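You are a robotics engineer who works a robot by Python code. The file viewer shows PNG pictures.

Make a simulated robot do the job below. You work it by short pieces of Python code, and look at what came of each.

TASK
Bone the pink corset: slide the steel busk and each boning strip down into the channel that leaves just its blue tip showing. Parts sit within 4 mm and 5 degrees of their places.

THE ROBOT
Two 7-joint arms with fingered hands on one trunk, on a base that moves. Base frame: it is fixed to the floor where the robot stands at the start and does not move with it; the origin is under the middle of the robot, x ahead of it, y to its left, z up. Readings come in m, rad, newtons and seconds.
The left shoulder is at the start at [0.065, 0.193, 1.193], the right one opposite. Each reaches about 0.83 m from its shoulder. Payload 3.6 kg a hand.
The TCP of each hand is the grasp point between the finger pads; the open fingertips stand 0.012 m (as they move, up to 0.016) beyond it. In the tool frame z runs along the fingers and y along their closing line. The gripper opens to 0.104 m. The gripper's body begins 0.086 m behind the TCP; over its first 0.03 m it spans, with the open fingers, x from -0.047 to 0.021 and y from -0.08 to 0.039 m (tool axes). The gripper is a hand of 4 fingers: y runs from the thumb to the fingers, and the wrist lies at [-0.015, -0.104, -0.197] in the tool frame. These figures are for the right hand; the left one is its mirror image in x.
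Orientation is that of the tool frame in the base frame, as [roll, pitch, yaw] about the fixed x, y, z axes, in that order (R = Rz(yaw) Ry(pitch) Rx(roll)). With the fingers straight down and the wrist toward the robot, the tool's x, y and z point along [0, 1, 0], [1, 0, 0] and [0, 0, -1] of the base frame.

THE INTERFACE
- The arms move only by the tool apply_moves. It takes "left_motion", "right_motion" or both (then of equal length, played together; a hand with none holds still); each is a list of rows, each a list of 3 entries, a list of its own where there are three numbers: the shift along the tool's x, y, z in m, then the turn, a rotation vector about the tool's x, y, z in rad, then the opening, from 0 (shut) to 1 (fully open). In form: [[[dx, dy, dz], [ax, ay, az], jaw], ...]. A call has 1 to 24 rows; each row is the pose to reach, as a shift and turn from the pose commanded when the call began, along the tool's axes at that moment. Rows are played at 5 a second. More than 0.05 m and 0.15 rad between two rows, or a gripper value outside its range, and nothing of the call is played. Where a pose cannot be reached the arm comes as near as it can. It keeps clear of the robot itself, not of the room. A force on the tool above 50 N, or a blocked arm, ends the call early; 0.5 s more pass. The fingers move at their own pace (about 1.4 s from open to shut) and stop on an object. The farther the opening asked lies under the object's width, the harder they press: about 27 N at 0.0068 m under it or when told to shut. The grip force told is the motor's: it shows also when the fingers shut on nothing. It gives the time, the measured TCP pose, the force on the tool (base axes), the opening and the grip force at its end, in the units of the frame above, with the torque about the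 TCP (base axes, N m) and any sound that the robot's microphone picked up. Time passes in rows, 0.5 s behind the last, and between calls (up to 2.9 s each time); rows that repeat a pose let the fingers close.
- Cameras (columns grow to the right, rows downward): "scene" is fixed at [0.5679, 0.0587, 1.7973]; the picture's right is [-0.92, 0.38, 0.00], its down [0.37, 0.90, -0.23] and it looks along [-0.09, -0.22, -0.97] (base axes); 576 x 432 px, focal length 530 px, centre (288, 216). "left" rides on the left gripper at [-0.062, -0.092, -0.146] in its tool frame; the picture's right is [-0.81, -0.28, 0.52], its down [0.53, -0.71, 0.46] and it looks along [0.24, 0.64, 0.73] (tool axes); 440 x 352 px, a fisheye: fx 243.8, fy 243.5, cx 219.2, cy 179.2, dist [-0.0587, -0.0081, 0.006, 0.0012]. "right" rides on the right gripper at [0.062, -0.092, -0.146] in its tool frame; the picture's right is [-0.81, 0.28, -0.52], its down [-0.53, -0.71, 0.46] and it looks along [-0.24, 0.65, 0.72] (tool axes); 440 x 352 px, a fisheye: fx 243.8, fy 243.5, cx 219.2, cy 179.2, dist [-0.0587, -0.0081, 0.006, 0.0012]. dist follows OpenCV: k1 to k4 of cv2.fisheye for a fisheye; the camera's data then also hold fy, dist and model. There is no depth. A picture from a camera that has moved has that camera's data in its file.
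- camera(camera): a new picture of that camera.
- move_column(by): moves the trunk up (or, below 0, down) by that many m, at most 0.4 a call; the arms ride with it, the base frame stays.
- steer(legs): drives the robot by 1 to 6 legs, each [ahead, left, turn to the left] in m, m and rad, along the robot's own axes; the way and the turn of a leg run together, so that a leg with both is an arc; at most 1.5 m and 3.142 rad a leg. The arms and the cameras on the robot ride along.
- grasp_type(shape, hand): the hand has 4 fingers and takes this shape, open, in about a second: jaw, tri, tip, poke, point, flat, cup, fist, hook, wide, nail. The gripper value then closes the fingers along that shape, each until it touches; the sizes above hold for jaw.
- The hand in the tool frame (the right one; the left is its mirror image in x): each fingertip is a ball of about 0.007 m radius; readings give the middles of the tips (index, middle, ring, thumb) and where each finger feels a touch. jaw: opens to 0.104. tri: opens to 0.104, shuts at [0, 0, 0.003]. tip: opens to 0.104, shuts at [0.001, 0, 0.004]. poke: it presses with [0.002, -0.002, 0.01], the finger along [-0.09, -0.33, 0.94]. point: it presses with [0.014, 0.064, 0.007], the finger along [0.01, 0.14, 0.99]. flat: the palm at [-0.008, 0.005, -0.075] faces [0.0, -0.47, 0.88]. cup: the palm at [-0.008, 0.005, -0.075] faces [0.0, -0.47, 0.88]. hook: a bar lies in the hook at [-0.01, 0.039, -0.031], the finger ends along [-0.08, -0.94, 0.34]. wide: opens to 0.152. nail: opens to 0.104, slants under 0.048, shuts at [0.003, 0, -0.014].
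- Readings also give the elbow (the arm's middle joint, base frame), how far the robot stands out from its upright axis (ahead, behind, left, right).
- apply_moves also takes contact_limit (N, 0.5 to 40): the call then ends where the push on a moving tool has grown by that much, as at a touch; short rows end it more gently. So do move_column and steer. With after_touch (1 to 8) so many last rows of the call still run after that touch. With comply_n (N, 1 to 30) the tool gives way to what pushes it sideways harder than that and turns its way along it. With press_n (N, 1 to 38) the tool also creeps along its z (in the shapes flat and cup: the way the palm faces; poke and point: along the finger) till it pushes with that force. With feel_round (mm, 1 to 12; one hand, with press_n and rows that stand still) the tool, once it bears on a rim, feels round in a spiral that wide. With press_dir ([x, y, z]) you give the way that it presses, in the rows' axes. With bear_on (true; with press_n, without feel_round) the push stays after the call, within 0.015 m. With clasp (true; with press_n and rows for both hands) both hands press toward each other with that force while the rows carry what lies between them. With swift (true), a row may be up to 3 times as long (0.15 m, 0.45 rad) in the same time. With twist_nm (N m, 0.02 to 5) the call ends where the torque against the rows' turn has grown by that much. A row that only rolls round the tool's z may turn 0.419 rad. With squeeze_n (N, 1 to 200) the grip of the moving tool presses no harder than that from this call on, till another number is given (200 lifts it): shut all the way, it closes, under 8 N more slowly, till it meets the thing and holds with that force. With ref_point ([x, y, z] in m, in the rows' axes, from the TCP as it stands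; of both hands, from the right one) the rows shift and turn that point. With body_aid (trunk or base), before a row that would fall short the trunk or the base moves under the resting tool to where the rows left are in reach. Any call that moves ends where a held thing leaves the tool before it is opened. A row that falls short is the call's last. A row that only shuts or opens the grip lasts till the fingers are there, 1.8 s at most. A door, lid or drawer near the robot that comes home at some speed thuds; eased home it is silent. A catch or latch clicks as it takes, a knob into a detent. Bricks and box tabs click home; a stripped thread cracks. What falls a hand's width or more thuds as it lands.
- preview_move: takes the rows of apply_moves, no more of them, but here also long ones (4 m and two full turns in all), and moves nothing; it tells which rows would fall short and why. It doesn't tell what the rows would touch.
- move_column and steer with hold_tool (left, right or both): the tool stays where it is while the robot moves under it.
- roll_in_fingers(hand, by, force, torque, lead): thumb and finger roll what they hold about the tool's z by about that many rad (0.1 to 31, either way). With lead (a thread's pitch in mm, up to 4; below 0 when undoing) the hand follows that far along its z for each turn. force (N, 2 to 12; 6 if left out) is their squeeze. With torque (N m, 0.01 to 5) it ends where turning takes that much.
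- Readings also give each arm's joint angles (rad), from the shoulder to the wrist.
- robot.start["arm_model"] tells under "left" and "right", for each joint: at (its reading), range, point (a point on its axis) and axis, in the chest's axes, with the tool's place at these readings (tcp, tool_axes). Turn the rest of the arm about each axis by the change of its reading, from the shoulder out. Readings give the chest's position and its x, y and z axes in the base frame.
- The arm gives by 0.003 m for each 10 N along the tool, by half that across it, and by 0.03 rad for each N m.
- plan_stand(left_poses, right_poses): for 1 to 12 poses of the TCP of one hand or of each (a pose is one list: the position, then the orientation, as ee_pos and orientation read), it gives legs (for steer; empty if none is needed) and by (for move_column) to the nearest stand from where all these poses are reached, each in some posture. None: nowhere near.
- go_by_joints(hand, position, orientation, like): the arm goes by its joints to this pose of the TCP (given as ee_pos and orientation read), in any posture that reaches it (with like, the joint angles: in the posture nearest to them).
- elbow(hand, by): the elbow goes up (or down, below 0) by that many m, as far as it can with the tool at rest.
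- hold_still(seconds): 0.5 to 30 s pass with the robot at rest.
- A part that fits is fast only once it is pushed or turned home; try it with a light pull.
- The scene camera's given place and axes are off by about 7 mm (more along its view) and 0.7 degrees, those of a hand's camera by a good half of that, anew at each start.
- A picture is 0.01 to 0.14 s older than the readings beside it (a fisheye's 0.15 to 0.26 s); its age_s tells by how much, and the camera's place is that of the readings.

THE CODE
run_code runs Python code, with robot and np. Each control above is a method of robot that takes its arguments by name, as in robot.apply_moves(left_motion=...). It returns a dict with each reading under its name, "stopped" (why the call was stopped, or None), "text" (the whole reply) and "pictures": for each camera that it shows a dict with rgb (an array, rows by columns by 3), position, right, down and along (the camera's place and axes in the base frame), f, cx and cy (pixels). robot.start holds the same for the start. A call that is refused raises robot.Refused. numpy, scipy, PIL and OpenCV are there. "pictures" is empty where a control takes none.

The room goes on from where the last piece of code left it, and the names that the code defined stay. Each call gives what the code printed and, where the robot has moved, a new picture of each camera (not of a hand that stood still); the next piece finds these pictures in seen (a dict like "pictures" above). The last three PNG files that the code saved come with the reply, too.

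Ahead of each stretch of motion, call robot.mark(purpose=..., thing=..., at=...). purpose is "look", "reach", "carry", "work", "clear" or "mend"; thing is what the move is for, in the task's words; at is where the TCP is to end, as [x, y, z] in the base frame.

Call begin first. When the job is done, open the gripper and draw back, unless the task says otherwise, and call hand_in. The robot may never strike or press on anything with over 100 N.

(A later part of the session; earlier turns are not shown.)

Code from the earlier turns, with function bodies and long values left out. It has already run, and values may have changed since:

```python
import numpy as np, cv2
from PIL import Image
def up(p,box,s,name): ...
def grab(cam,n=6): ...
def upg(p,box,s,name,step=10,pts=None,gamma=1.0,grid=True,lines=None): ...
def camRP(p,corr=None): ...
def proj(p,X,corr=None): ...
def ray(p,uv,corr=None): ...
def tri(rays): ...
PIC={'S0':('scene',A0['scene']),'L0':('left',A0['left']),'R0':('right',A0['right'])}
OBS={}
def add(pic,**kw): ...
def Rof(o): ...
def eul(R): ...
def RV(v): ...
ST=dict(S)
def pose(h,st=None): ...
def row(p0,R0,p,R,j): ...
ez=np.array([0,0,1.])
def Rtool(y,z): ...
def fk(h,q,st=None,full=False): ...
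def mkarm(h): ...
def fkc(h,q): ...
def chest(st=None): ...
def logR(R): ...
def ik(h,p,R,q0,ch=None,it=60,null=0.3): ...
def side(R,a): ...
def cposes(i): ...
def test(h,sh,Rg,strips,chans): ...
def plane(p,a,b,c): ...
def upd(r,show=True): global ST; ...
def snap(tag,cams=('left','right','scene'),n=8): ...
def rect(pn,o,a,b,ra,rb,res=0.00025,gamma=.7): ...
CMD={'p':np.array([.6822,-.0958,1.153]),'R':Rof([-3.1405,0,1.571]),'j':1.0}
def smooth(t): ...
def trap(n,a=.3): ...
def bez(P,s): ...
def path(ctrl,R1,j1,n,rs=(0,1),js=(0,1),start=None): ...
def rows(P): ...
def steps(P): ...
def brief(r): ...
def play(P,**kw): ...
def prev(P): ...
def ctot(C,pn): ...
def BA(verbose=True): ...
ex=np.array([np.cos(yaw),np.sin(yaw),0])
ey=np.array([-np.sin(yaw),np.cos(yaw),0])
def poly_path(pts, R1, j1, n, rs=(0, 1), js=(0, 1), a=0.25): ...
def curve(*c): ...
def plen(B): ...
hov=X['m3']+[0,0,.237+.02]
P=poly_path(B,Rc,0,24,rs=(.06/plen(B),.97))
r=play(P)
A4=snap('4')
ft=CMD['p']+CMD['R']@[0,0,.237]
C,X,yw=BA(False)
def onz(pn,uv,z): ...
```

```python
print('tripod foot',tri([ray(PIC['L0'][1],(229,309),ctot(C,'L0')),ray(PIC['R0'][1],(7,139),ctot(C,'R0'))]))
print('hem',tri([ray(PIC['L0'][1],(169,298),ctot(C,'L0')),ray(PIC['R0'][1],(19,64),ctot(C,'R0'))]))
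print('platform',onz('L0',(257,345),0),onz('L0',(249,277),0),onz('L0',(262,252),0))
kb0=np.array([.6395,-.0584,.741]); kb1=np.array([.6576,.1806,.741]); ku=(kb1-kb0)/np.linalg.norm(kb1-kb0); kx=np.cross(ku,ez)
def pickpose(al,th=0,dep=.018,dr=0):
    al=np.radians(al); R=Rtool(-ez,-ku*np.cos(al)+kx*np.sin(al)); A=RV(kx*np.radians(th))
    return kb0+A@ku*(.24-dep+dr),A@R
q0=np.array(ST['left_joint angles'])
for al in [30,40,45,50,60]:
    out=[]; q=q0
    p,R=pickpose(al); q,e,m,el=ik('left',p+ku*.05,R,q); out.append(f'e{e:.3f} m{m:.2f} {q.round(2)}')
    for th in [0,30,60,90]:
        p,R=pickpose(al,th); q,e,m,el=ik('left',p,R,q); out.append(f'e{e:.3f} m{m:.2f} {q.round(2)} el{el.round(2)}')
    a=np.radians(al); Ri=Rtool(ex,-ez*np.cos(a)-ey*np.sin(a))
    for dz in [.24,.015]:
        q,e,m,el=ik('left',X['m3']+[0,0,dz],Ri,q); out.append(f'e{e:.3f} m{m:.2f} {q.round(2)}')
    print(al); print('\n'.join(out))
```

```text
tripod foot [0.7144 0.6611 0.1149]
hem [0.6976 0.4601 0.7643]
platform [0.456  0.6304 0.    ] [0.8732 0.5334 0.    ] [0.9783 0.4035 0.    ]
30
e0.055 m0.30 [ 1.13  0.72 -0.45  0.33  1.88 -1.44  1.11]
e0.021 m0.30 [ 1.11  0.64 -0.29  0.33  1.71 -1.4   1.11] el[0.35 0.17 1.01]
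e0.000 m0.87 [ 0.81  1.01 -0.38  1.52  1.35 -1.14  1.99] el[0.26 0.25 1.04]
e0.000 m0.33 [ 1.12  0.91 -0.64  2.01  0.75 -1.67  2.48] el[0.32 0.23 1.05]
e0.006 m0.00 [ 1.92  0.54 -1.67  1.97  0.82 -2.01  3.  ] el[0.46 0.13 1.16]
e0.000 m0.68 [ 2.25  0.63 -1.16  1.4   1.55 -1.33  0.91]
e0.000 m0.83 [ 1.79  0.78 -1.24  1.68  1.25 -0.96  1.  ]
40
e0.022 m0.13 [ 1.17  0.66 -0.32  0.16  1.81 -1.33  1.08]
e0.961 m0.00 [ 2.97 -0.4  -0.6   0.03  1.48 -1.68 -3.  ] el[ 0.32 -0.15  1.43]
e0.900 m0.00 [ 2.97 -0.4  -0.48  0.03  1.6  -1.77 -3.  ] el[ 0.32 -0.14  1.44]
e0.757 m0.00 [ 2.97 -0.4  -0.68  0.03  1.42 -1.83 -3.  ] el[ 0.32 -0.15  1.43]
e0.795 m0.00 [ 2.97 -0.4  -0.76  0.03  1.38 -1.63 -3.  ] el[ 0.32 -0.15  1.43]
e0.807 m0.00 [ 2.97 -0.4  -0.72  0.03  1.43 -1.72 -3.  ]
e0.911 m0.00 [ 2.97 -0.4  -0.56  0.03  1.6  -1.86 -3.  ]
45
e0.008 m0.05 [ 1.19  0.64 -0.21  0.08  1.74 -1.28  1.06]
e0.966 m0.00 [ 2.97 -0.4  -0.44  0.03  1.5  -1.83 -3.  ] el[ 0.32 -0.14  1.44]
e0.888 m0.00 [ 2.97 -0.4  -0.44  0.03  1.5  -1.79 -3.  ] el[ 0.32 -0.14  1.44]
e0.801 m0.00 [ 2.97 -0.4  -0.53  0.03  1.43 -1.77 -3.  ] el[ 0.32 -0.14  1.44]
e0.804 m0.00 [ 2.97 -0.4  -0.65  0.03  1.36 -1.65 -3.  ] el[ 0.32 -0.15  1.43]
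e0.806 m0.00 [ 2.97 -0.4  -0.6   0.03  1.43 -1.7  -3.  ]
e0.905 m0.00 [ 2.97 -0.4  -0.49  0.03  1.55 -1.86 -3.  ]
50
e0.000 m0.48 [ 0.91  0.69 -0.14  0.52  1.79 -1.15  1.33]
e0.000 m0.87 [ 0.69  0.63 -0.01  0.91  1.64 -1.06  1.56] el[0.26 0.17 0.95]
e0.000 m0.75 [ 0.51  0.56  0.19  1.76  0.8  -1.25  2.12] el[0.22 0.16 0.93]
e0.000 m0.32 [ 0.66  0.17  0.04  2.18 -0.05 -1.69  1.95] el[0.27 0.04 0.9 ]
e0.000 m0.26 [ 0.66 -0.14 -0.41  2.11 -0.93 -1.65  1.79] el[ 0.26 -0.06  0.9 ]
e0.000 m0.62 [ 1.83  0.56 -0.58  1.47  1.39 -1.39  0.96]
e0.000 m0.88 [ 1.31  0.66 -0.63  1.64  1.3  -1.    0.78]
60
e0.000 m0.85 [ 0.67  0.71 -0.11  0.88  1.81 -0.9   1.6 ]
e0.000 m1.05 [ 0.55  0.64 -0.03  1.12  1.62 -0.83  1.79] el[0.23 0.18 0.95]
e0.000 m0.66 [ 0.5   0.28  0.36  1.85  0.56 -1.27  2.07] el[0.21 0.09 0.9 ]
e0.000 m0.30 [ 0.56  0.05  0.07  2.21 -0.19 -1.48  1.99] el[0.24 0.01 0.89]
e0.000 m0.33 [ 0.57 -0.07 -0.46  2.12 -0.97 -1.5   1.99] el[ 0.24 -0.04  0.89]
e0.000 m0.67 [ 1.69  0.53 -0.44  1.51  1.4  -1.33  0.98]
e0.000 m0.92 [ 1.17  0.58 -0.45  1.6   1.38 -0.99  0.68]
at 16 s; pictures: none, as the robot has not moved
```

```python
def dbox(p,c,hw):
    d=np.abs((np.atleast_2d(p)-c)@np.array([ex,ey,ez]).T)-hw
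    return np.linalg.norm(np.maximum(d,0),axis=1)+np.minimum(d.max(1),0)
RACK=set([0,1,2,4,5,6])
def obstacles():
    O={'table':(np.array([.611,-.116,.37]),np.array([.23,.258,.37])),'fence':(np.array([.91,-.1,1.]),np.array([.05,.5,1.])),
       'bench':(np.array([.6,-.81,.46]),np.array([.29,.4,.465])),'rack':(X['b3']-[0,0,.023],np.array([.023,.206,.023])),
       'plate':(np.array([.729,-.128,.748]),np.array([.058,.15,.008]))}
    for s in RACK: O[f's{s}']=((X[f't{s}']+X[f'b{s}'])/2,np.array([.006,.003,(X[f't{s}'][2]-.786)/2+.006]))
    yy=[-.2,-.162,-.116,-.057,0,.057,.116,.162,.2]; zz=[.945,.954,1.003,.961,1.0143,.961,1.003,.954,.945]
    for y in np.arange(-.195,.2,.01):
        z=np.interp(y,yy,zz); c=X['m3']+y*ey+.006*ex; c[2]=(z+.78)/2; O[f'cor{y:.3f}']=(c,np.array([.011,.005,(z-.78)/2]))
    return O
def handpts(j):
    w=.007+.054*j; L=[]
    for x in [-.008,.009]:
        for a,b in [((x,w,.004),(x,w+.014,-.018)),((x,w+.014,-.018),(x,max(w,.03)+.01,-.04)),((x,max(w,.03)+.01,-.04),(x,.025,-.075))]:
            L+=[(np.array(a)*(1-s)+np.array(b)*s,.009 if s or a[2]<0 else .007) for s in [0,.5,1]]
    L+=[(np.array([0,-w,.003]),.007),(np.array([0,-w-.012,-.02]),.01),(np.array([0,-.045,-.06]),.018),(np.array([.028,.03,-.04]),.011),(np.array([.026,0,-.05]),.009)]
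    L+=[(np.array([.012,y,z]),.036) for y,z in [(.01,-.095),(-.02,-.11),(-.05,-.125)]]+[(np.array([.015,-.075,-.155]),.045),(np.array([.015,-.104,-.197]),.06),(np.array([-.062,-.092,-.146]),.025)]
    return np.array([a for a,_ in L]),np.array([b for _,b in L])
def check(P,q=None,skip=(),verbose=True):
    q=np.array(ST['left_joint angles']) if q is None else q; O=obstacles(); best={}; mm=9; ee=0
    for i,(p,R,j) in enumerate(P):
        q,e,m,el=ik('left',p,R,q,it=20,null=.15); mm=min(mm,m); ee=max(ee,e)
        H,rad=handpts(j); W=p+H@R.T; wr=W[-2]
        W=np.vstack([W]+[wr+(el-wr)*s for s in [.25,.5,.75,1]]); rad=np.r_[rad,.07,.07,.07,.06]
        for k,(c,hw) in O.items():
            if k in skip: continue
            d=dbox(W,c,hw)-rad; kk='corset' if k.startswith('cor') else k
            if kk not in best or d.min()<best[kk][0]: best[kk]=(round(float(d.min()),3),i,int(d.argmin()))
    if verbose: print('margin',round(mm,2),'err',round(ee,4),'q',q.round(2),sorted(best.items(),key=lambda a:a[1])[:5])
    return q
AL=55
pc,Rp=pickpose(AL); pk=pc-Rp@[0,0,.0033]+[0,0,.001]; pre=pk-Rp[:,2]*.045
print(pk,pre,np.linalg.norm(logR(CMD['R'].T@Rp)))
B=curve(CMD['p'],[.66,.10,1.22],[.62,.23,1.0],pre)
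P=poly_path(B,Rp,.4,24,rs=(0,.85),js=(0,.4)); prev(P); check(P)
ims=[upg(PIC[k][1],(50,240,250,352),4,'t.png',step=20) for k in ['L0','L1','L4']]
Image.fromarray(np.vstack([np.array(i) for i in ims])).save('a.png')
```

```text
[0.6537 0.1651 0.742 ] [0.6189 0.1936 0.742 ] 2.7169039353509605
(np.float64(0.03838491718087747), np.float64(0.1775754206111747)) every row is in reach
left fingertips at the last pose, as now bent (base frame): [[0.62, 0.199, 0.749], [0.616, 0.184, 0.736], [0.55, 0.216, 0.746], [0.613, 0.19, 0.738]]
margin 0.18 err 0.0 q [ 0.51  0.81 -0.17  1.06  1.95 -0.86  1.57] [('table', (0.035, 23, 9)), ('fence', (0.096, 0, 5)), ('rack', (0.103, 21, 21)), ('corset', (0.127, 13, 0)), ('s0', (0.135, 19, 21))]
at 16 s; pictures: scene, t.png, a.png
```

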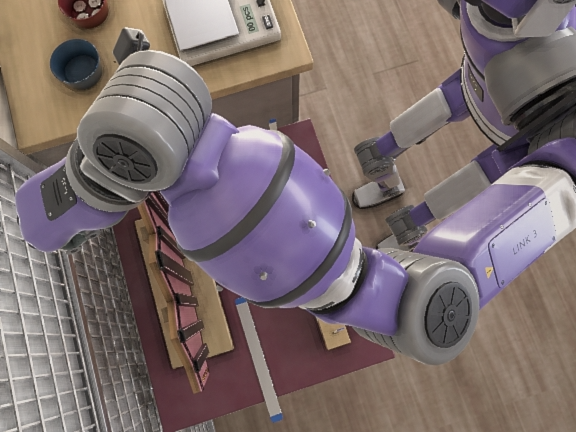

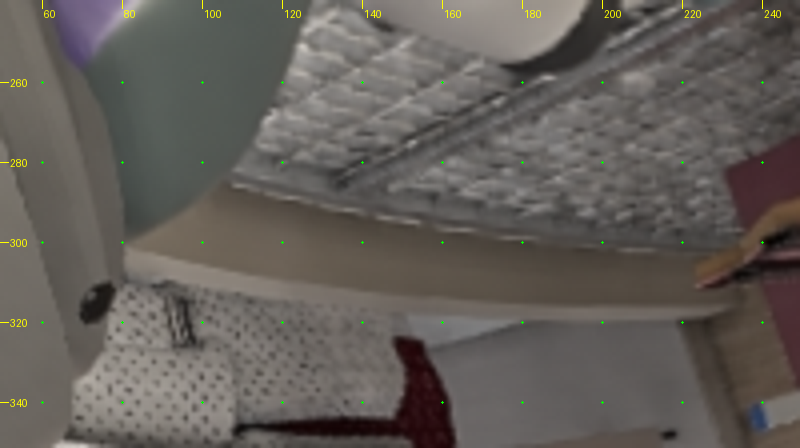

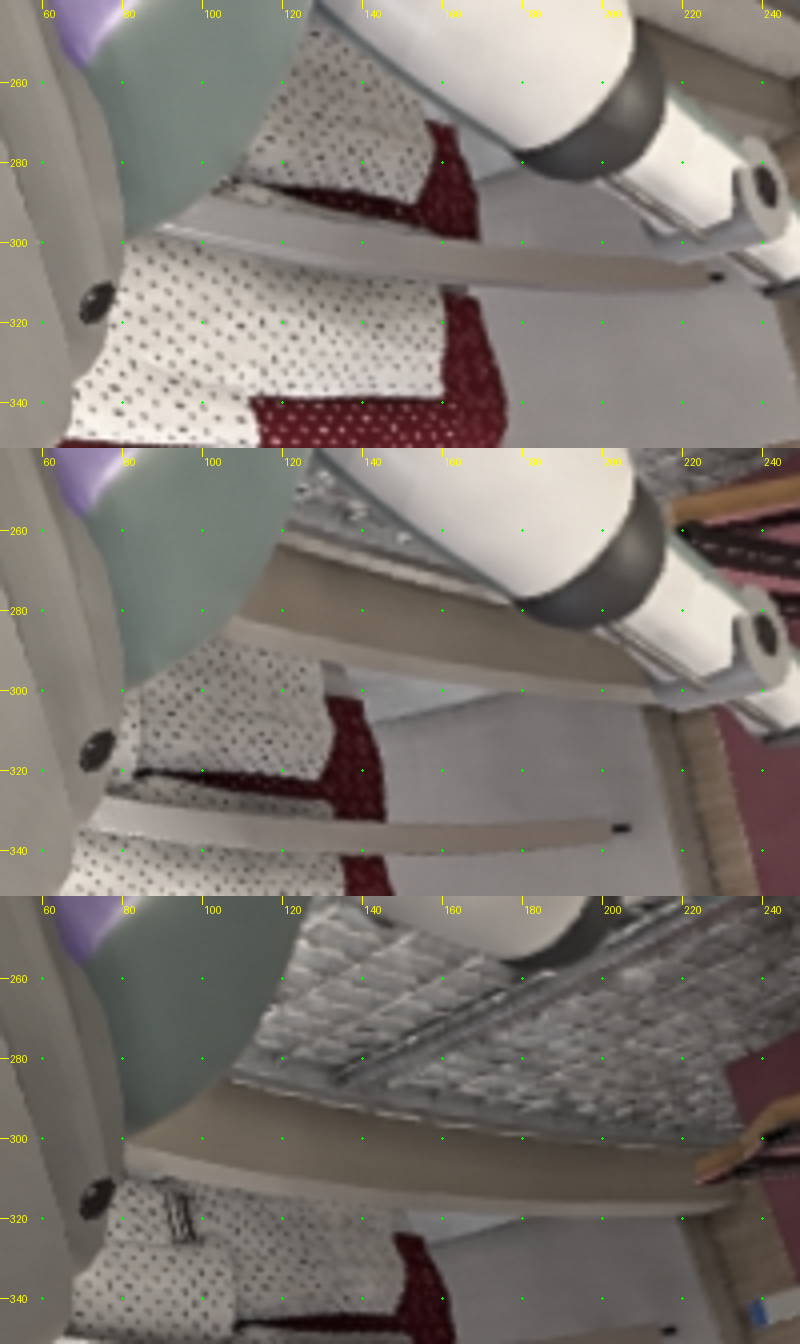

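```python
def T3(**kw): return tri([ray(PIC[k][1],v,ctot(C,k)) for k,v in kw.items()])
print(T3(L0=(152.5,291),L1=(130,323),L4=(149,344)),T3(L0=(115,286),L1=(83.5,321),L4=(109,346.5)),T3(L0=(163,271),L1=(140,302.5),L4=(154.5,324.5)),T3(L0=(229,309),L1=(205,334.5),L4=(217,348)))
n1,d1=plane(PIC['L0'][1],(92,293),(222,308),ctot(C,'L0')); n2,d2=plane(PIC['L1'][1],(72,330),(200,335),ctot(C,'L1'))
for z in [.2,.6,.9,1.2]: print(np.linalg.solve(np.array([n1,n2,[0,0,1]]),[d1,d2,z]))
W=np.array([p+handpts(j)[0]@R.T for p,R,j in P]); print(W[...,1].max(), W[:,-1], )
```

```text
[0.8006 0.7383 0.577 ] [0.7626 0.6651 0.8562] [0.9184 0.7405 0.4863] [0.7171 0.6747 0.0921]
[0.7125 0.6472 0.2   ]
[0.7188 0.6751 0.6   ]
[0.7235 0.6961 0.9   ]
[0.7282 0.717  1.2   ]
0.3401059421181416 [[ 0.6167 -0.1776  1.4175]
 [ 0.618  -0.167   1.418 ]
 [ 0.62   -0.149   1.4182]
 [ 0.6229 -0.1232  1.417 ]
 [ 0.6261 -0.0893  1.413 ]
 [ 0.6295 -0.0471  1.4042]
 [ 0.632  -0.0007  1.3896]
 [ 0.6332  0.0455  1.3697]
 [ 0.6327  0.0906  1.3446]
 [ 0.6306  0.1338  1.3145]
 [ 0.6265  0.1745  1.2799]
 [ 0.6206  0.2119  1.2411]
 [ 0.6128  0.2454  1.1986]
 [ 0.6034  0.2744  1.1531]
 [ 0.5923  0.2986  1.1051]
 [ 0.5799  0.3175  1.0553]
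 [ 0.5664  0.3309  1.0043]
 [ 0.5522  0.3387  0.9528]
 [ 0.5469  0.3401  0.9137]
 [ 0.546   0.3391  0.8849]
 [ 0.5456  0.3374  0.8626]
 [ 0.5454  0.3357  0.8467]
 [ 0.5453  0.3345  0.8372]
 [ 0.5453  0.3341  0.834 ]]
at 16 s; pictures: none, as the robot has not moved
```

```python
P=poly_path(B,Rp,.4,24,rs=(0,.93),js=(0,.4),a=.17); print(steps(P)); q=check(P)
def arc(th,tw,dr=0):
    p,R=pickpose(AL,th,dr=dr); u=(p-kb0)/np.linalg.norm(p-kb0); R=RV(u*np.radians(tw))@R
    return p-R@[0,0,.0033],R,0
a=np.radians(AL); Ri=Rtool(ex,-ez*np.cos(a)-ey*np.sin(a))
for TW in [0,-45,-90]:
    Q=P[3::4]+[(pk,Rp,.3)]+[arc(th,TW*smooth(th/90)) for th in range(10,91,10)]
    Rm=Q[-1][1]; w=logR(Rm.T@Ri)
    Q+=[(np.array([.65,-.07,1.1]),Rm@RV(w*.5),0),(X['m3']+[0,0,.245],Ri,0),(X['m3']+[0,0,.13],Ri,0),(X['m3']+[0,0,.02],Ri,0)]
    print(TW,np.linalg.norm(w)); prev(Q); check(Q[6:],q)
```

```text
(np.float64(0.034686647065009305), np.float64(0.14665673097502724))
margin 0.3 err 0.0 q [ 0.52  0.83 -0.22  1.06  2.01 -0.84  1.56] [('table', (0.035, 23, 9)), ('fence', (0.096, 0, 5)), ('rack', (0.103, 21, 21)), ('corset', (0.126, 13, 0)), ('s0', (0.136, 20, 21))]
0 1.5763662073028548
(np.float64(0.18031071776937252), np.float64(0.7881831036514275)) every row is in reach
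left fingertips at the last pose, as now bent (base frame): [[0.705, -0.127, 1.04], [0.718, -0.126, 1.025], [0.713, -0.058, 1.052], [0.716, -0.123, 1.031]]
margin 0.16 err 0.0 q [ 1.14  0.37 -0.2   1.62  1.13 -1.27  0.64] [('corset', (0.008, 13, 9)), ('table', (0.009, 0, 9)), ('s1', (0.033, 7, 24)), ('s0', (0.038, 5, 24)), ('s2', (0.081, 8, 30))]
-45 0.7909680439054065
(np.float64(0.18031071776937252), np.float64(0.5866269239001084)) every row is in reach
left fingertips at the last pose, as now bent (base frame): [[0.705, -0.127, 1.04], [0.718, -0.126, 1.025], [0.713, -0.058, 1.052], [0.716, -0.123, 1.031]]
margin 0.22 err 0.0 q [ 1.25  0.63 -0.54  1.62  1.35 -0.99  0.74] [('corset', (0.008, 13, 9)), ('table', (0.009, 0, 9)), ('s1', (0.032, 8, 26)), ('s0', (0.035, 6, 25)), ('rack', (0.089, 2, 23))]
-90 0.005569880507958593
(np.float64(0.18031071776937252), np.float64(0.5866269239001084)) every row is in reach
left fingertips at the last pose, as now bent (base frame): [[0.705, -0.127, 1.04], [0.718, -0.126, 1.025], [0.713, -0.058, 1.052], [0.716, -0.123, 1.031]]
margin 0.64 err 0.0 q [ 1.25  0.64 -0.55  1.62  1.35 -0.98  0.75] [('corset', (0.008, 13, 9)), ('table', (0.009, 0, 9)), ('s0', (0.071, 8, 29)), ('s1', (0.085, 13, 30)), ('rack', (0.091, 2, 23))]
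at 16 s; pictures: scene
```

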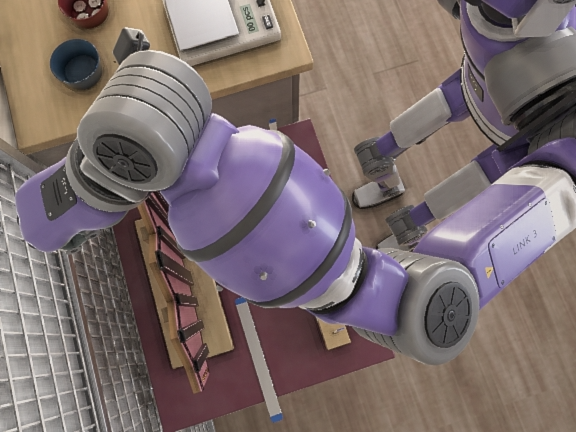

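```python
robot.mark(purpose='mend',thing='steel busk',at=pre.tolist())
r=play(P)
A5=snap('5')
upg(A5['left'],(150,100,400,300),5,'a.png',gamma=.8,pts=proj(A5['left'],np.array([kb0,kb1,kb1+.012*kx,kb1-.012*kx,X['k2'],X['ke']]),C['left']))
```

```text
t 21.5 stopped None | ee [0.6174 0.1935 0.7406] err [-0.0015 -0.0001 -0.0014] rot err [-0.05  0.13  0.19]
  F [0.3, -0.4, 0.0] M [-0.01, 0.01, -0.01] w 0.0402 grip 0.1 tips [[-0.0096, 0.028, 0.0035], [0.0085, 0.0276, 0.0047], [0.0251, -0.0064, -0.0547], [0.0004, -0.0288, 0.0027]] q [0.646, 1.004, -0.66, 1.065, 2.47, -0.67, 1.381]
  > left joints allow a turn about the tool's z of: [1.745, -0.524]
at 21 s; pictures: scene, left, a.png
```

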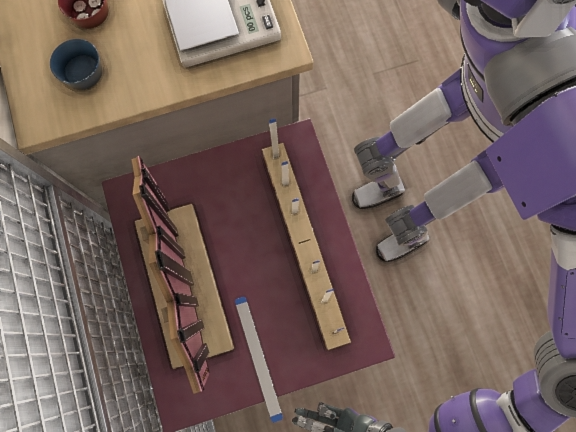

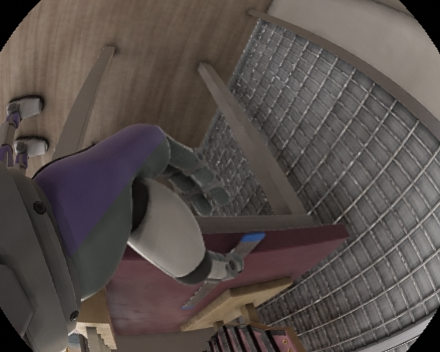

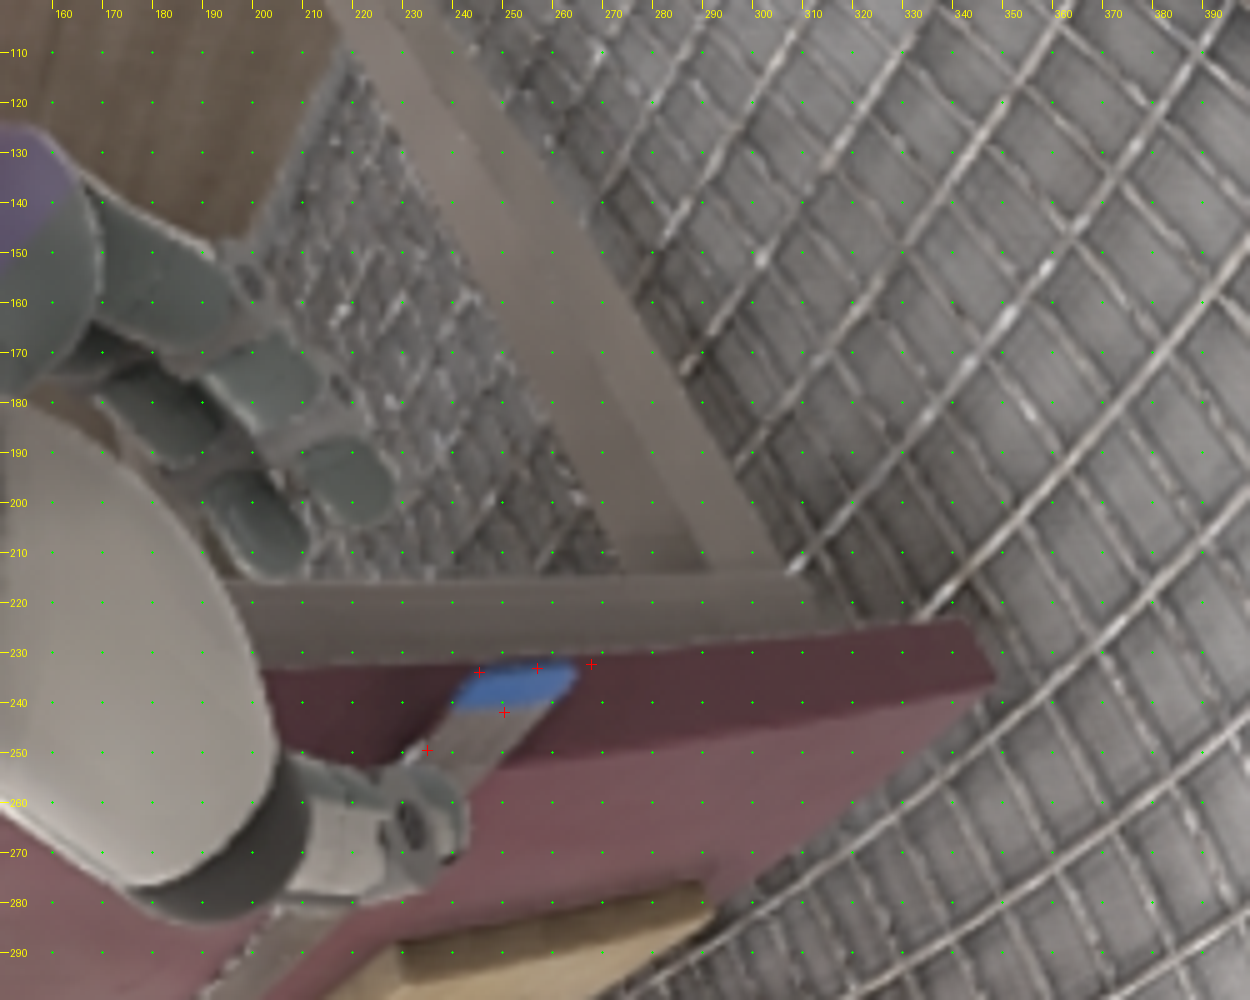

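```python
add('L5',k3=(254.7,232.7),k2=(249.3,241),TFL=(349,236.3),ke=(239,254))
C,X,yw=BA(False); print(np.degrees(yw),C['left'],C['L5'],C['scene'])
for k in ['k0','k1','k2','k3','ke','TFL','TFR','m3']: print(k,X[k],{q:np.round(proj(PIC[q][1],X[k],ctot(C,q))[0]-uv,1).tolist() for q,uv in OBS[k].items()})
MOUNT=np.array([-.062,-.092,-.146])
print(proj(A5['left'],CMD['p']+np.array(ST['left_fingertips'])@CMD['R'].T,ctot(C,'L5')))
print(camRP(A5['left'])[1]-CMD['R']@MOUNT-CMD['p'],fk('left',ST['left_joint angles'])[0]-CMD['p'])
upg(A5['scene'],(230,280,400,432),8,'a.png',gamma=.8,pts=proj(A5['scene'],CMD['p']+np.array(ST['left_fingertips'])@CMD['R'].T,C['scene']))
upg(A5['scene'],(270,200,340,280),12,'b.png',gamma=.8)
```

```text
-4.429817882759691 [ 0.0007 -0.0046  0.0008 -0.0058 -0.0047  0.0035] [ 0.0001 -0.0001  0.0001  0.0001 -0.0007  0.0003] [-0.0057  0.0108  0.0046  0.0029 -0.0113 -0.0024]
k0 [ 0.6392 -0.0588  0.7386] {'S4': [0.1, -0.2], 'L4': [-0.5, -0.4], 'R4': [-0.1, 0.1]}
k1 [ 0.6403 -0.0479  0.7426] {'S4': [0.2, -0.2], 'L4': [-0.7, 0.1], 'R4': [0.6, 0.1]}
k2 [0.6551 0.1684 0.7412] {'S4': [0.1, -0.1], 'L4': [0.5, 0.3], 'L5': [0.2, -0.0]}
k3 [0.6561 0.1802 0.7398] {'S4': [0.5, -0.5], 'L4': [0.8, 0.4], 'L5': [0.6, -0.1]}
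ke [0.6559 0.1394 0.7392] {'S4': [-0.9, 0.6], 'L4': [-0.8, -0.3], 'L5': [-0.9, 0.1]}
TFL [0.8594 0.1222 0.739 ] {'L4': [-0.4, -0.0], 'L0': [-0.2, -0.1], 'L5': [-0.3, -0.0]}
TFR [ 0.818  -0.3909  0.7391] {'S0': [-0.2, -0.3], 'R0': [0.1, 0.2], 'L4': [-0.6, 0.4]}
m3 [ 0.7132 -0.1257  1.0149] {'S0': [-0.0, 0.3], 'R0': [0.1, -0.1], 'L0': [-0.0, 0.0], 'L1': [-0.3, 0.4], 'R1': [-0.2, -0.0], 'L4': [0.0, -0.0], 'R4': [-0.0, -0.1]}
[[223.5415 196.705 ]
 [206.7504 208.6652]
 [144.9831 229.7993]
 [234.0587 264.4308]]
[-0.001  -0.0005 -0.0011] [-0.0003 -0.0008 -0.0011]
at 21 s; pictures: a.png, b.png
```

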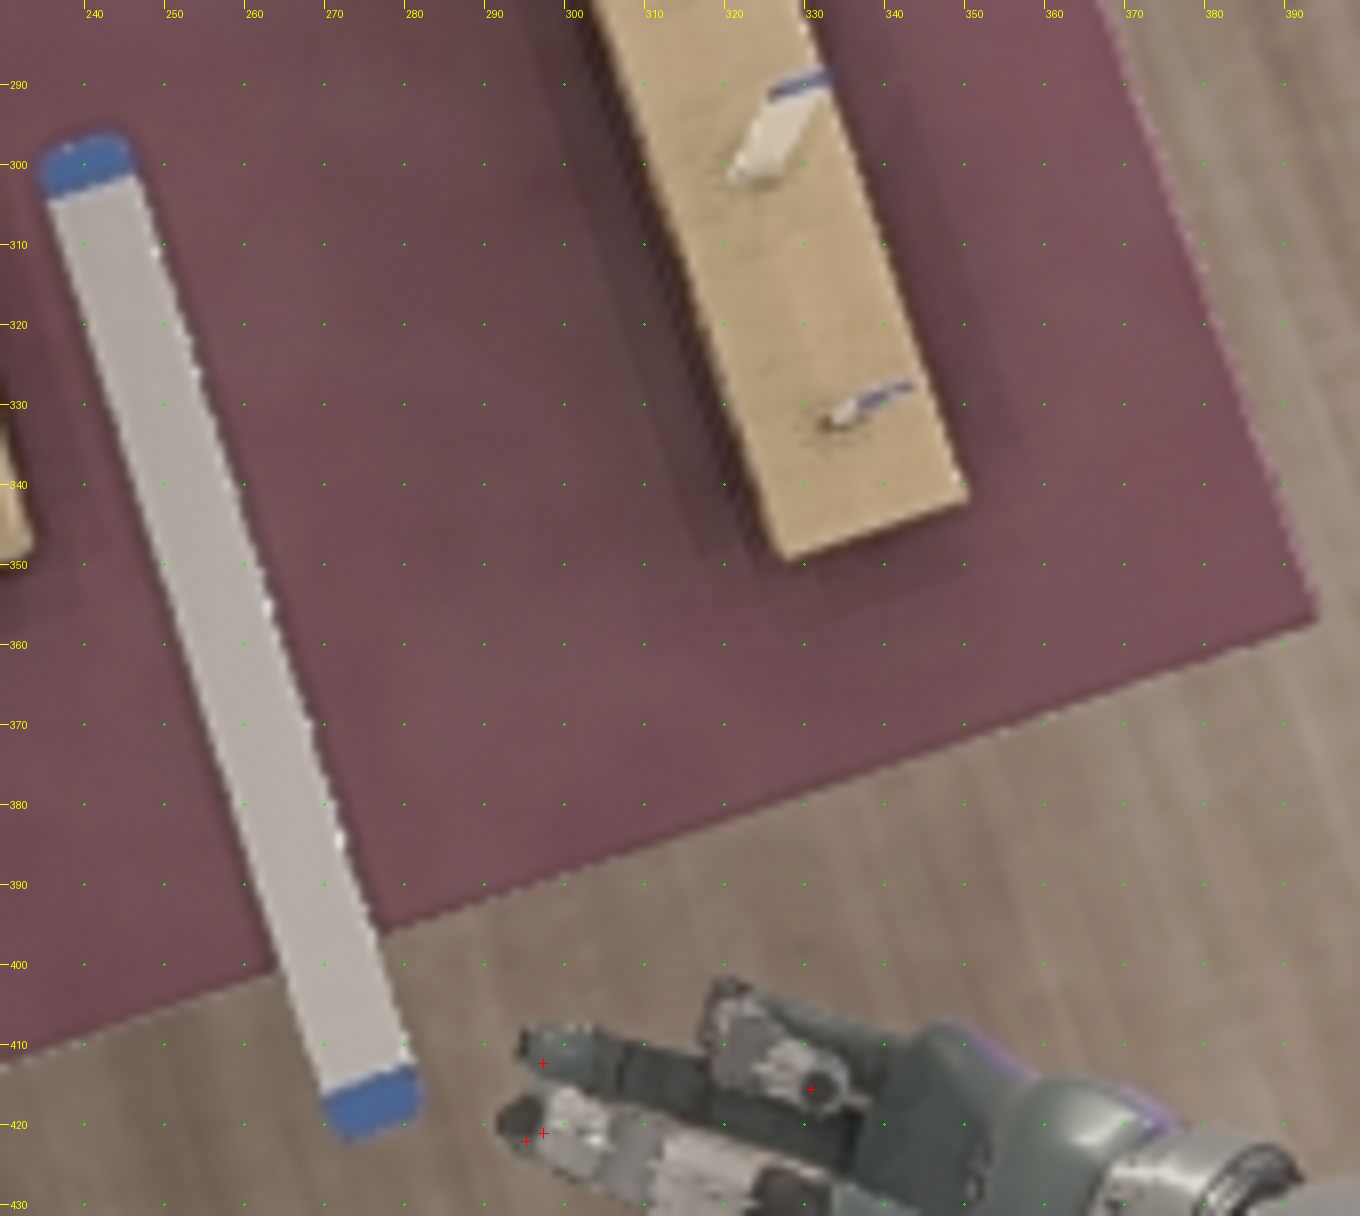

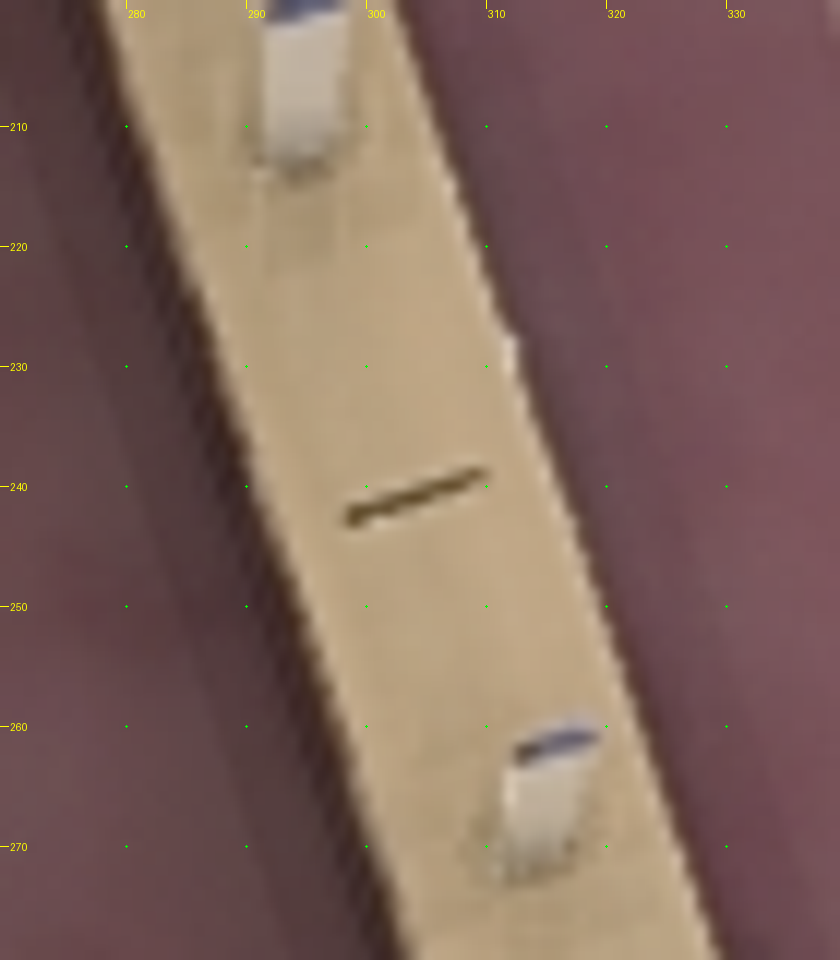

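```python
kb1=np.array([.6568,.1802,.7405]); kb0=np.array([.6393,-.0590,.7405]); ku=(kb1-kb0)/np.linalg.norm(kb1-kb0); kx=np.cross(ku,ez)
pc,Rp=pickpose(AL,dep=.017); pk=pc-Rp@[0,0,.0033]+[0,0,.001]
robot.mark(purpose='mend',thing='steel busk',at=pk.tolist())
P=path([pk],Rp,.22,6,js=(.3,1)); check(P)
P+=[(pk,Rp,0.0)]
r=play(P,squeeze_n=8)
A6=snap('6',('left','scene'))
upg(A6['left'],(150,150,320,330),6,'a.png',gamma=.8)
upg(A6['scene'],(230,360,340,432),10,'b.png',gamma=.8)
```

```text
margin 0.59 err 0.0 q [ 0.62  0.76 -0.23  1.04  1.87 -0.83  1.65] [('table', (0.009, 5, 9)), ('rack', (0.094, 5, 23)), ('corset', (0.108, 5, 18)), ('s0', (0.125, 5, 29)), ('plate', (0.128, 5, 9))]
t 24.8 stopped None | ee [0.6524 0.1654 0.7407] err [-0.0006 -0.0001 -0.0008] rot err [-0.05  0.13 -0.02]
  F [-0.3, 0.4, 0.4] M [0.0, 0.01, -0.01] w 0.0008 grip 8.4 tips [[-0.0085, 0.0058, 0.0039], [0.0086, 0.0056, 0.0028], [0.0252, -0.007, -0.0603], [0.0, -0.0069, 0.0017]] q [0.768, 0.937, -0.735, 1.035, 2.377, -0.635, 1.475]
  > left_touch: [[-0.0092, 0.001, 0.0041], [0.0088, 0.0002, 0.0028], -, [-0.0004, -0.001, 0.0016]]
  > left joints allow a turn about the tool's z of: [1.745, -0.524]
at 25 s; pictures: scene, left, a.png, b.png
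```

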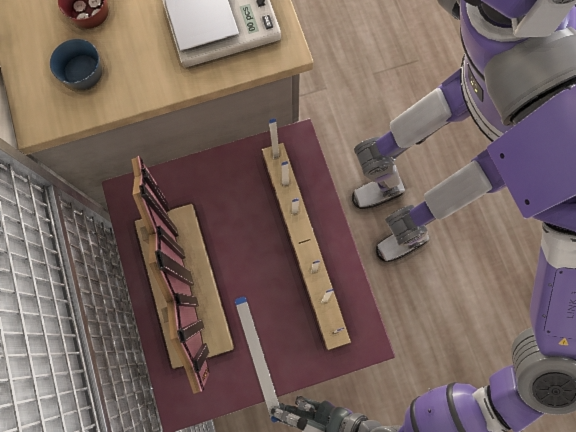

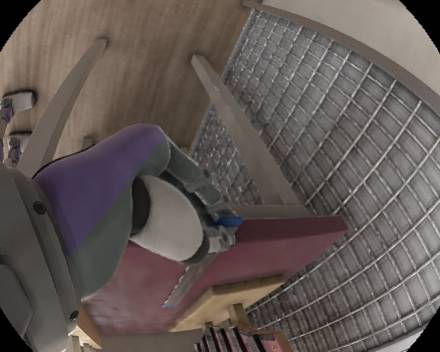

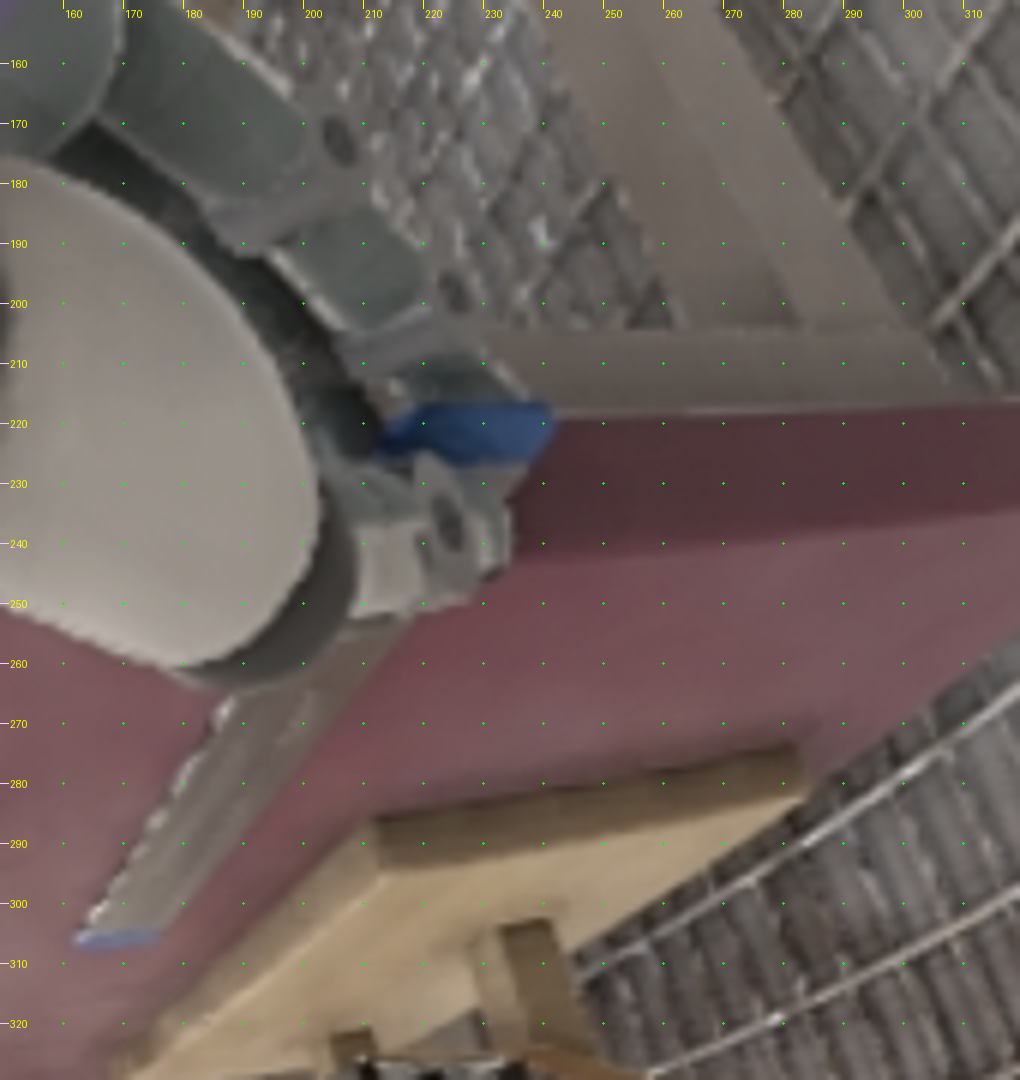

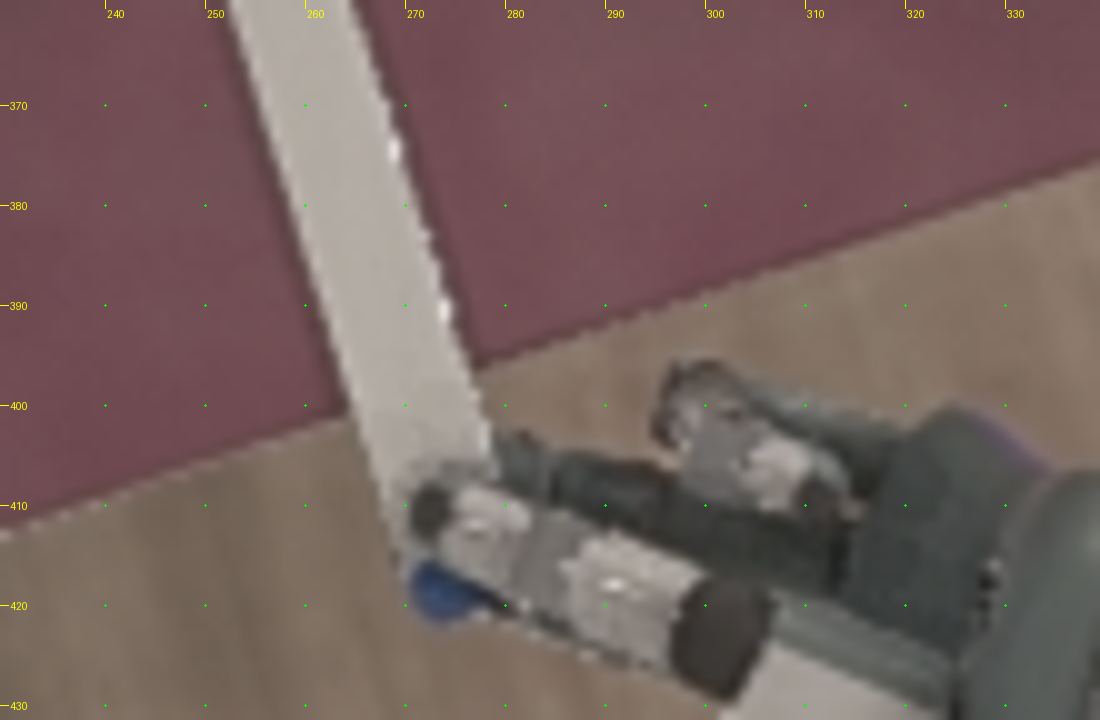

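```python
def arc(th,tw,dr=0):
    p,R=pickpose(AL,th,dep=.017,dr=dr); u=(p-kb0)/np.linalg.norm(p-kb0); R=RV(u*np.radians(tw))@R
    return p-R@[0,0,.0033]+[0,0,.001+.009*abs(np.sin(np.radians(tw)))*np.cos(np.radians(th))],R,0
P=[arc(25*s,0,.001*s) for s in trap(8)]
print(steps(P)); check(P)
robot.mark(purpose='mend',thing='steel busk',at=P[-1][0].tolist())
r=play(P)
A7=snap('7',('left','scene'))
upg(A7['left'],(150,150,320,330),6,'a.png',gamma=.8)
```

```text
(np.float64(0.01756523413032894), np.float64(0.0779164844640326))
margin 0.36 err 0.0 q [ 0.52  1.11 -0.38  1.72  1.06 -0.63  2.59] [('table', (0.009, 0, 9)), ('s0', (0.076, 7, 26)), ('rack', (0.089, 5, 23)), ('corset', (0.09, 7, 18)), ('plate', (0.126, 2, 9))]
t 26.9 stopped None | ee [0.649  0.1453 0.8363] err [-0.0025 -0.0001 -0.0007] rot err [ 0.02 -0.1  -0.22]
  F [0.7, -0.5, 0.4] M [-0.03, 0.01, 0.02] w 0.0008 grip 8.1 tips [[-0.0095, 0.0048, 0.0036], [0.0086, 0.0056, 0.0028], [0.0246, -0.0042, -0.0664], [0.0, -0.0069, 0.0017]] q [1.129, 1.318, -1.234, 1.719, 1.012, -0.353, 2.925]
  > left_touch: [[-0.0087, 0.0003, 0.0039], [0.0082, 0.001, 0.0032], -, [0.0002, -0.0013, 0.0014]]
  > left joints allow a turn about the tool's z of: [0.0, 0.0]
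at 27 s; pictures: scene, left, a.png
```

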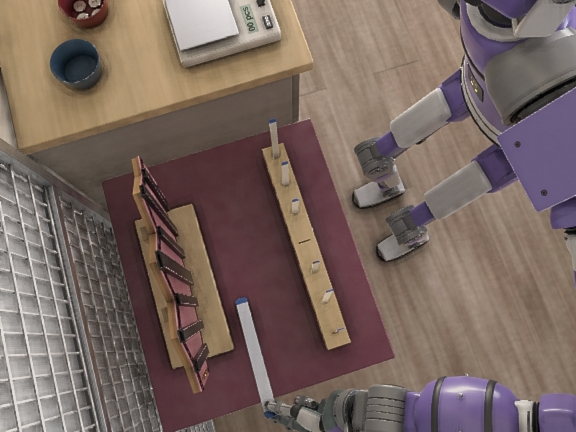

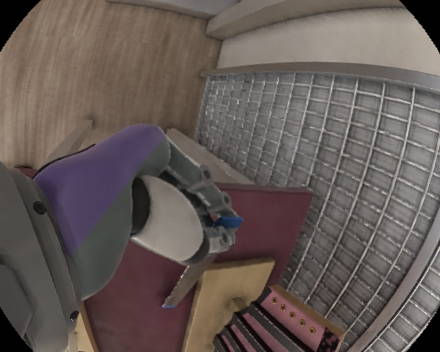

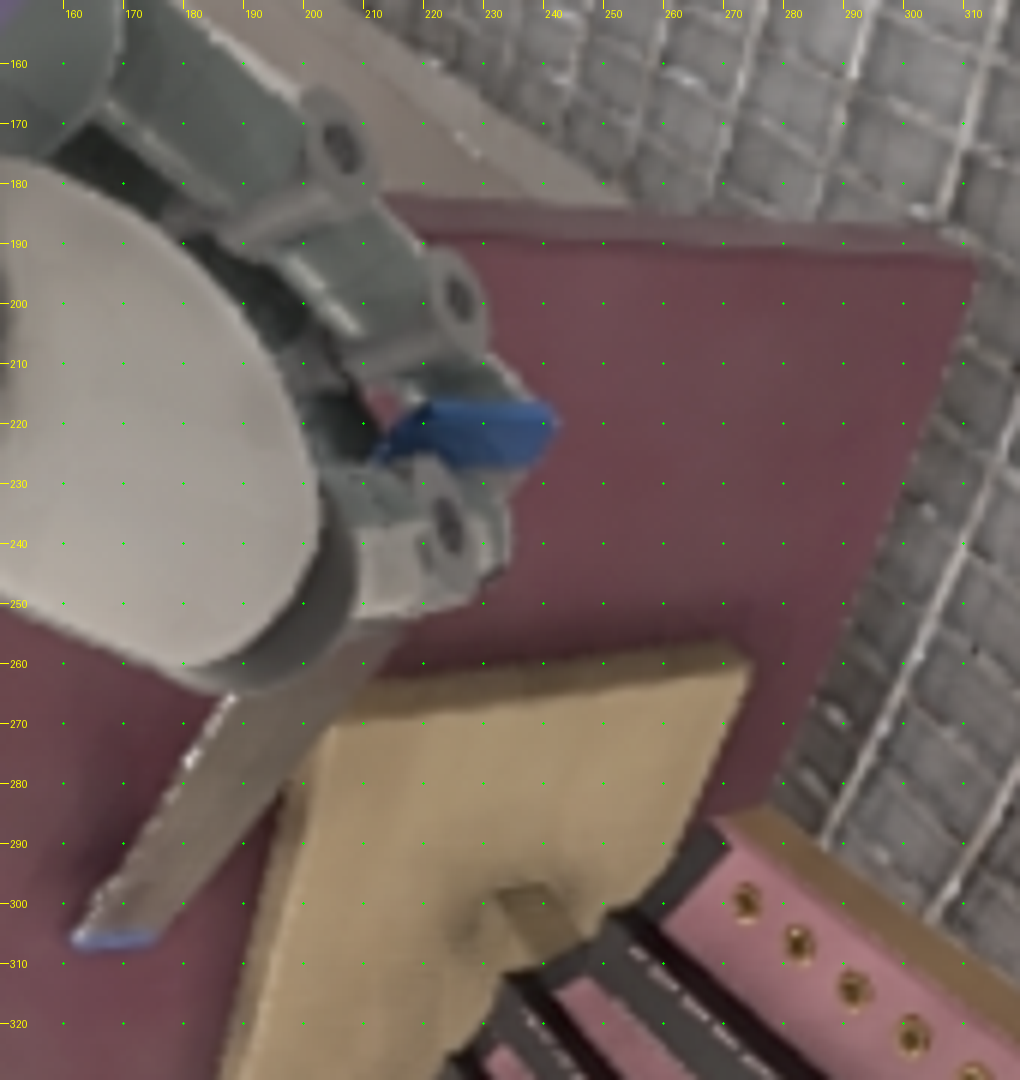

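```python
def arcpath(n=22,p=1.0):
    return [arc(25+65*s,-90*(1-(1-s)**p),.001+.001*s) for s in trap(n,.2)]
for p in [1.0,1.5]:
    P=arcpath(22,p); prev(P); check(P)
```

```text
(np.float64(0.01475198772075756), np.float64(0.11008008005562302)) every row is in reach
left fingertips at the last pose, as now bent (base frame): [[0.643, -0.065, 0.973], [0.645, -0.054, 0.959], [0.639, 0.012, 0.986], [0.631, -0.057, 0.967]]
margin 0.16 err 0.0 q [ 0.93  0.95 -0.51  1.82  1.58 -0.76  0.59] [('corset', (0.025, 21, 14)), ('s0', (0.048, 9, 26)), ('table', (0.062, 0, 21)), ('s1', (0.079, 15, 20)), ('rack', (0.091, 0, 23))]
(np.float64(0.01479740392112169), np.float64(0.13787244453506944)) every row is in reach
left fingertips at the last pose, as now bent (base frame): [[0.643, -0.065, 0.973], [0.645, -0.054, 0.959], [0.639, 0.012, 0.986], [0.631, -0.057, 0.967]]
margin 0.16 err 0.0 q [ 2.27  1.09 -2.31  1.82  0.2   0.19  2.43] [('corset', (0.025, 20, 14)), ('table', (0.062, 0, 21)), ('s0', (0.066, 5, 26)), ('s1', (0.087, 16, 20)), ('rack', (0.091, 0, 23))]
at 27 s; pictures: scene
```

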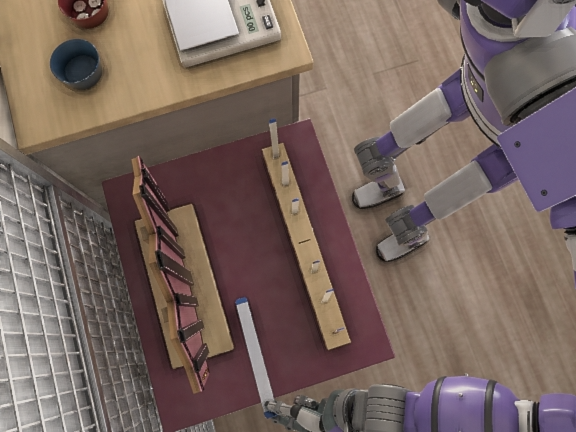

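```python
P=arcpath(24,.9)
robot.mark(purpose='mend',thing='steel busk',at=P[-1][0].tolist())
r=play(P)
A8=snap('8')
upg(A8['left'],(130,180,300,340),6,'a.png',gamma=.8)
upg(A8['right'],(0,20,110,170),7,'b.png',gamma=.8)
```

```text
t 32.2 stopped None | ee [ 0.638  -0.0582  0.968 ] err [-0.0015 -0.0019 -0.0004] rot err [-0.1   0.29  0.18]
  F [-0.4, -0.6, -1.0] M [-0.01, 0.0, 0.0] w 0.0002 grip 7.9 tips [[-0.0079, 0.005, 0.0043], [0.0086, 0.0056, 0.0028], [0.0246, -0.0042, -0.0664], [0.0005, -0.0071, 0.0029]] q [2.34, 1.059, -2.4, 1.827, 0.452, 0.199, 2.21]
  > left_touch: [[-0.0079, 0.0001, 0.0043], [0.0078, 0.0003, 0.0025], -, [0.0, -0.002, 0.0029]]
  > left joints allow a turn about the tool's z of: [2.269, -0.175]
at 32 s; pictures: scene, left, a.png, b.png
```

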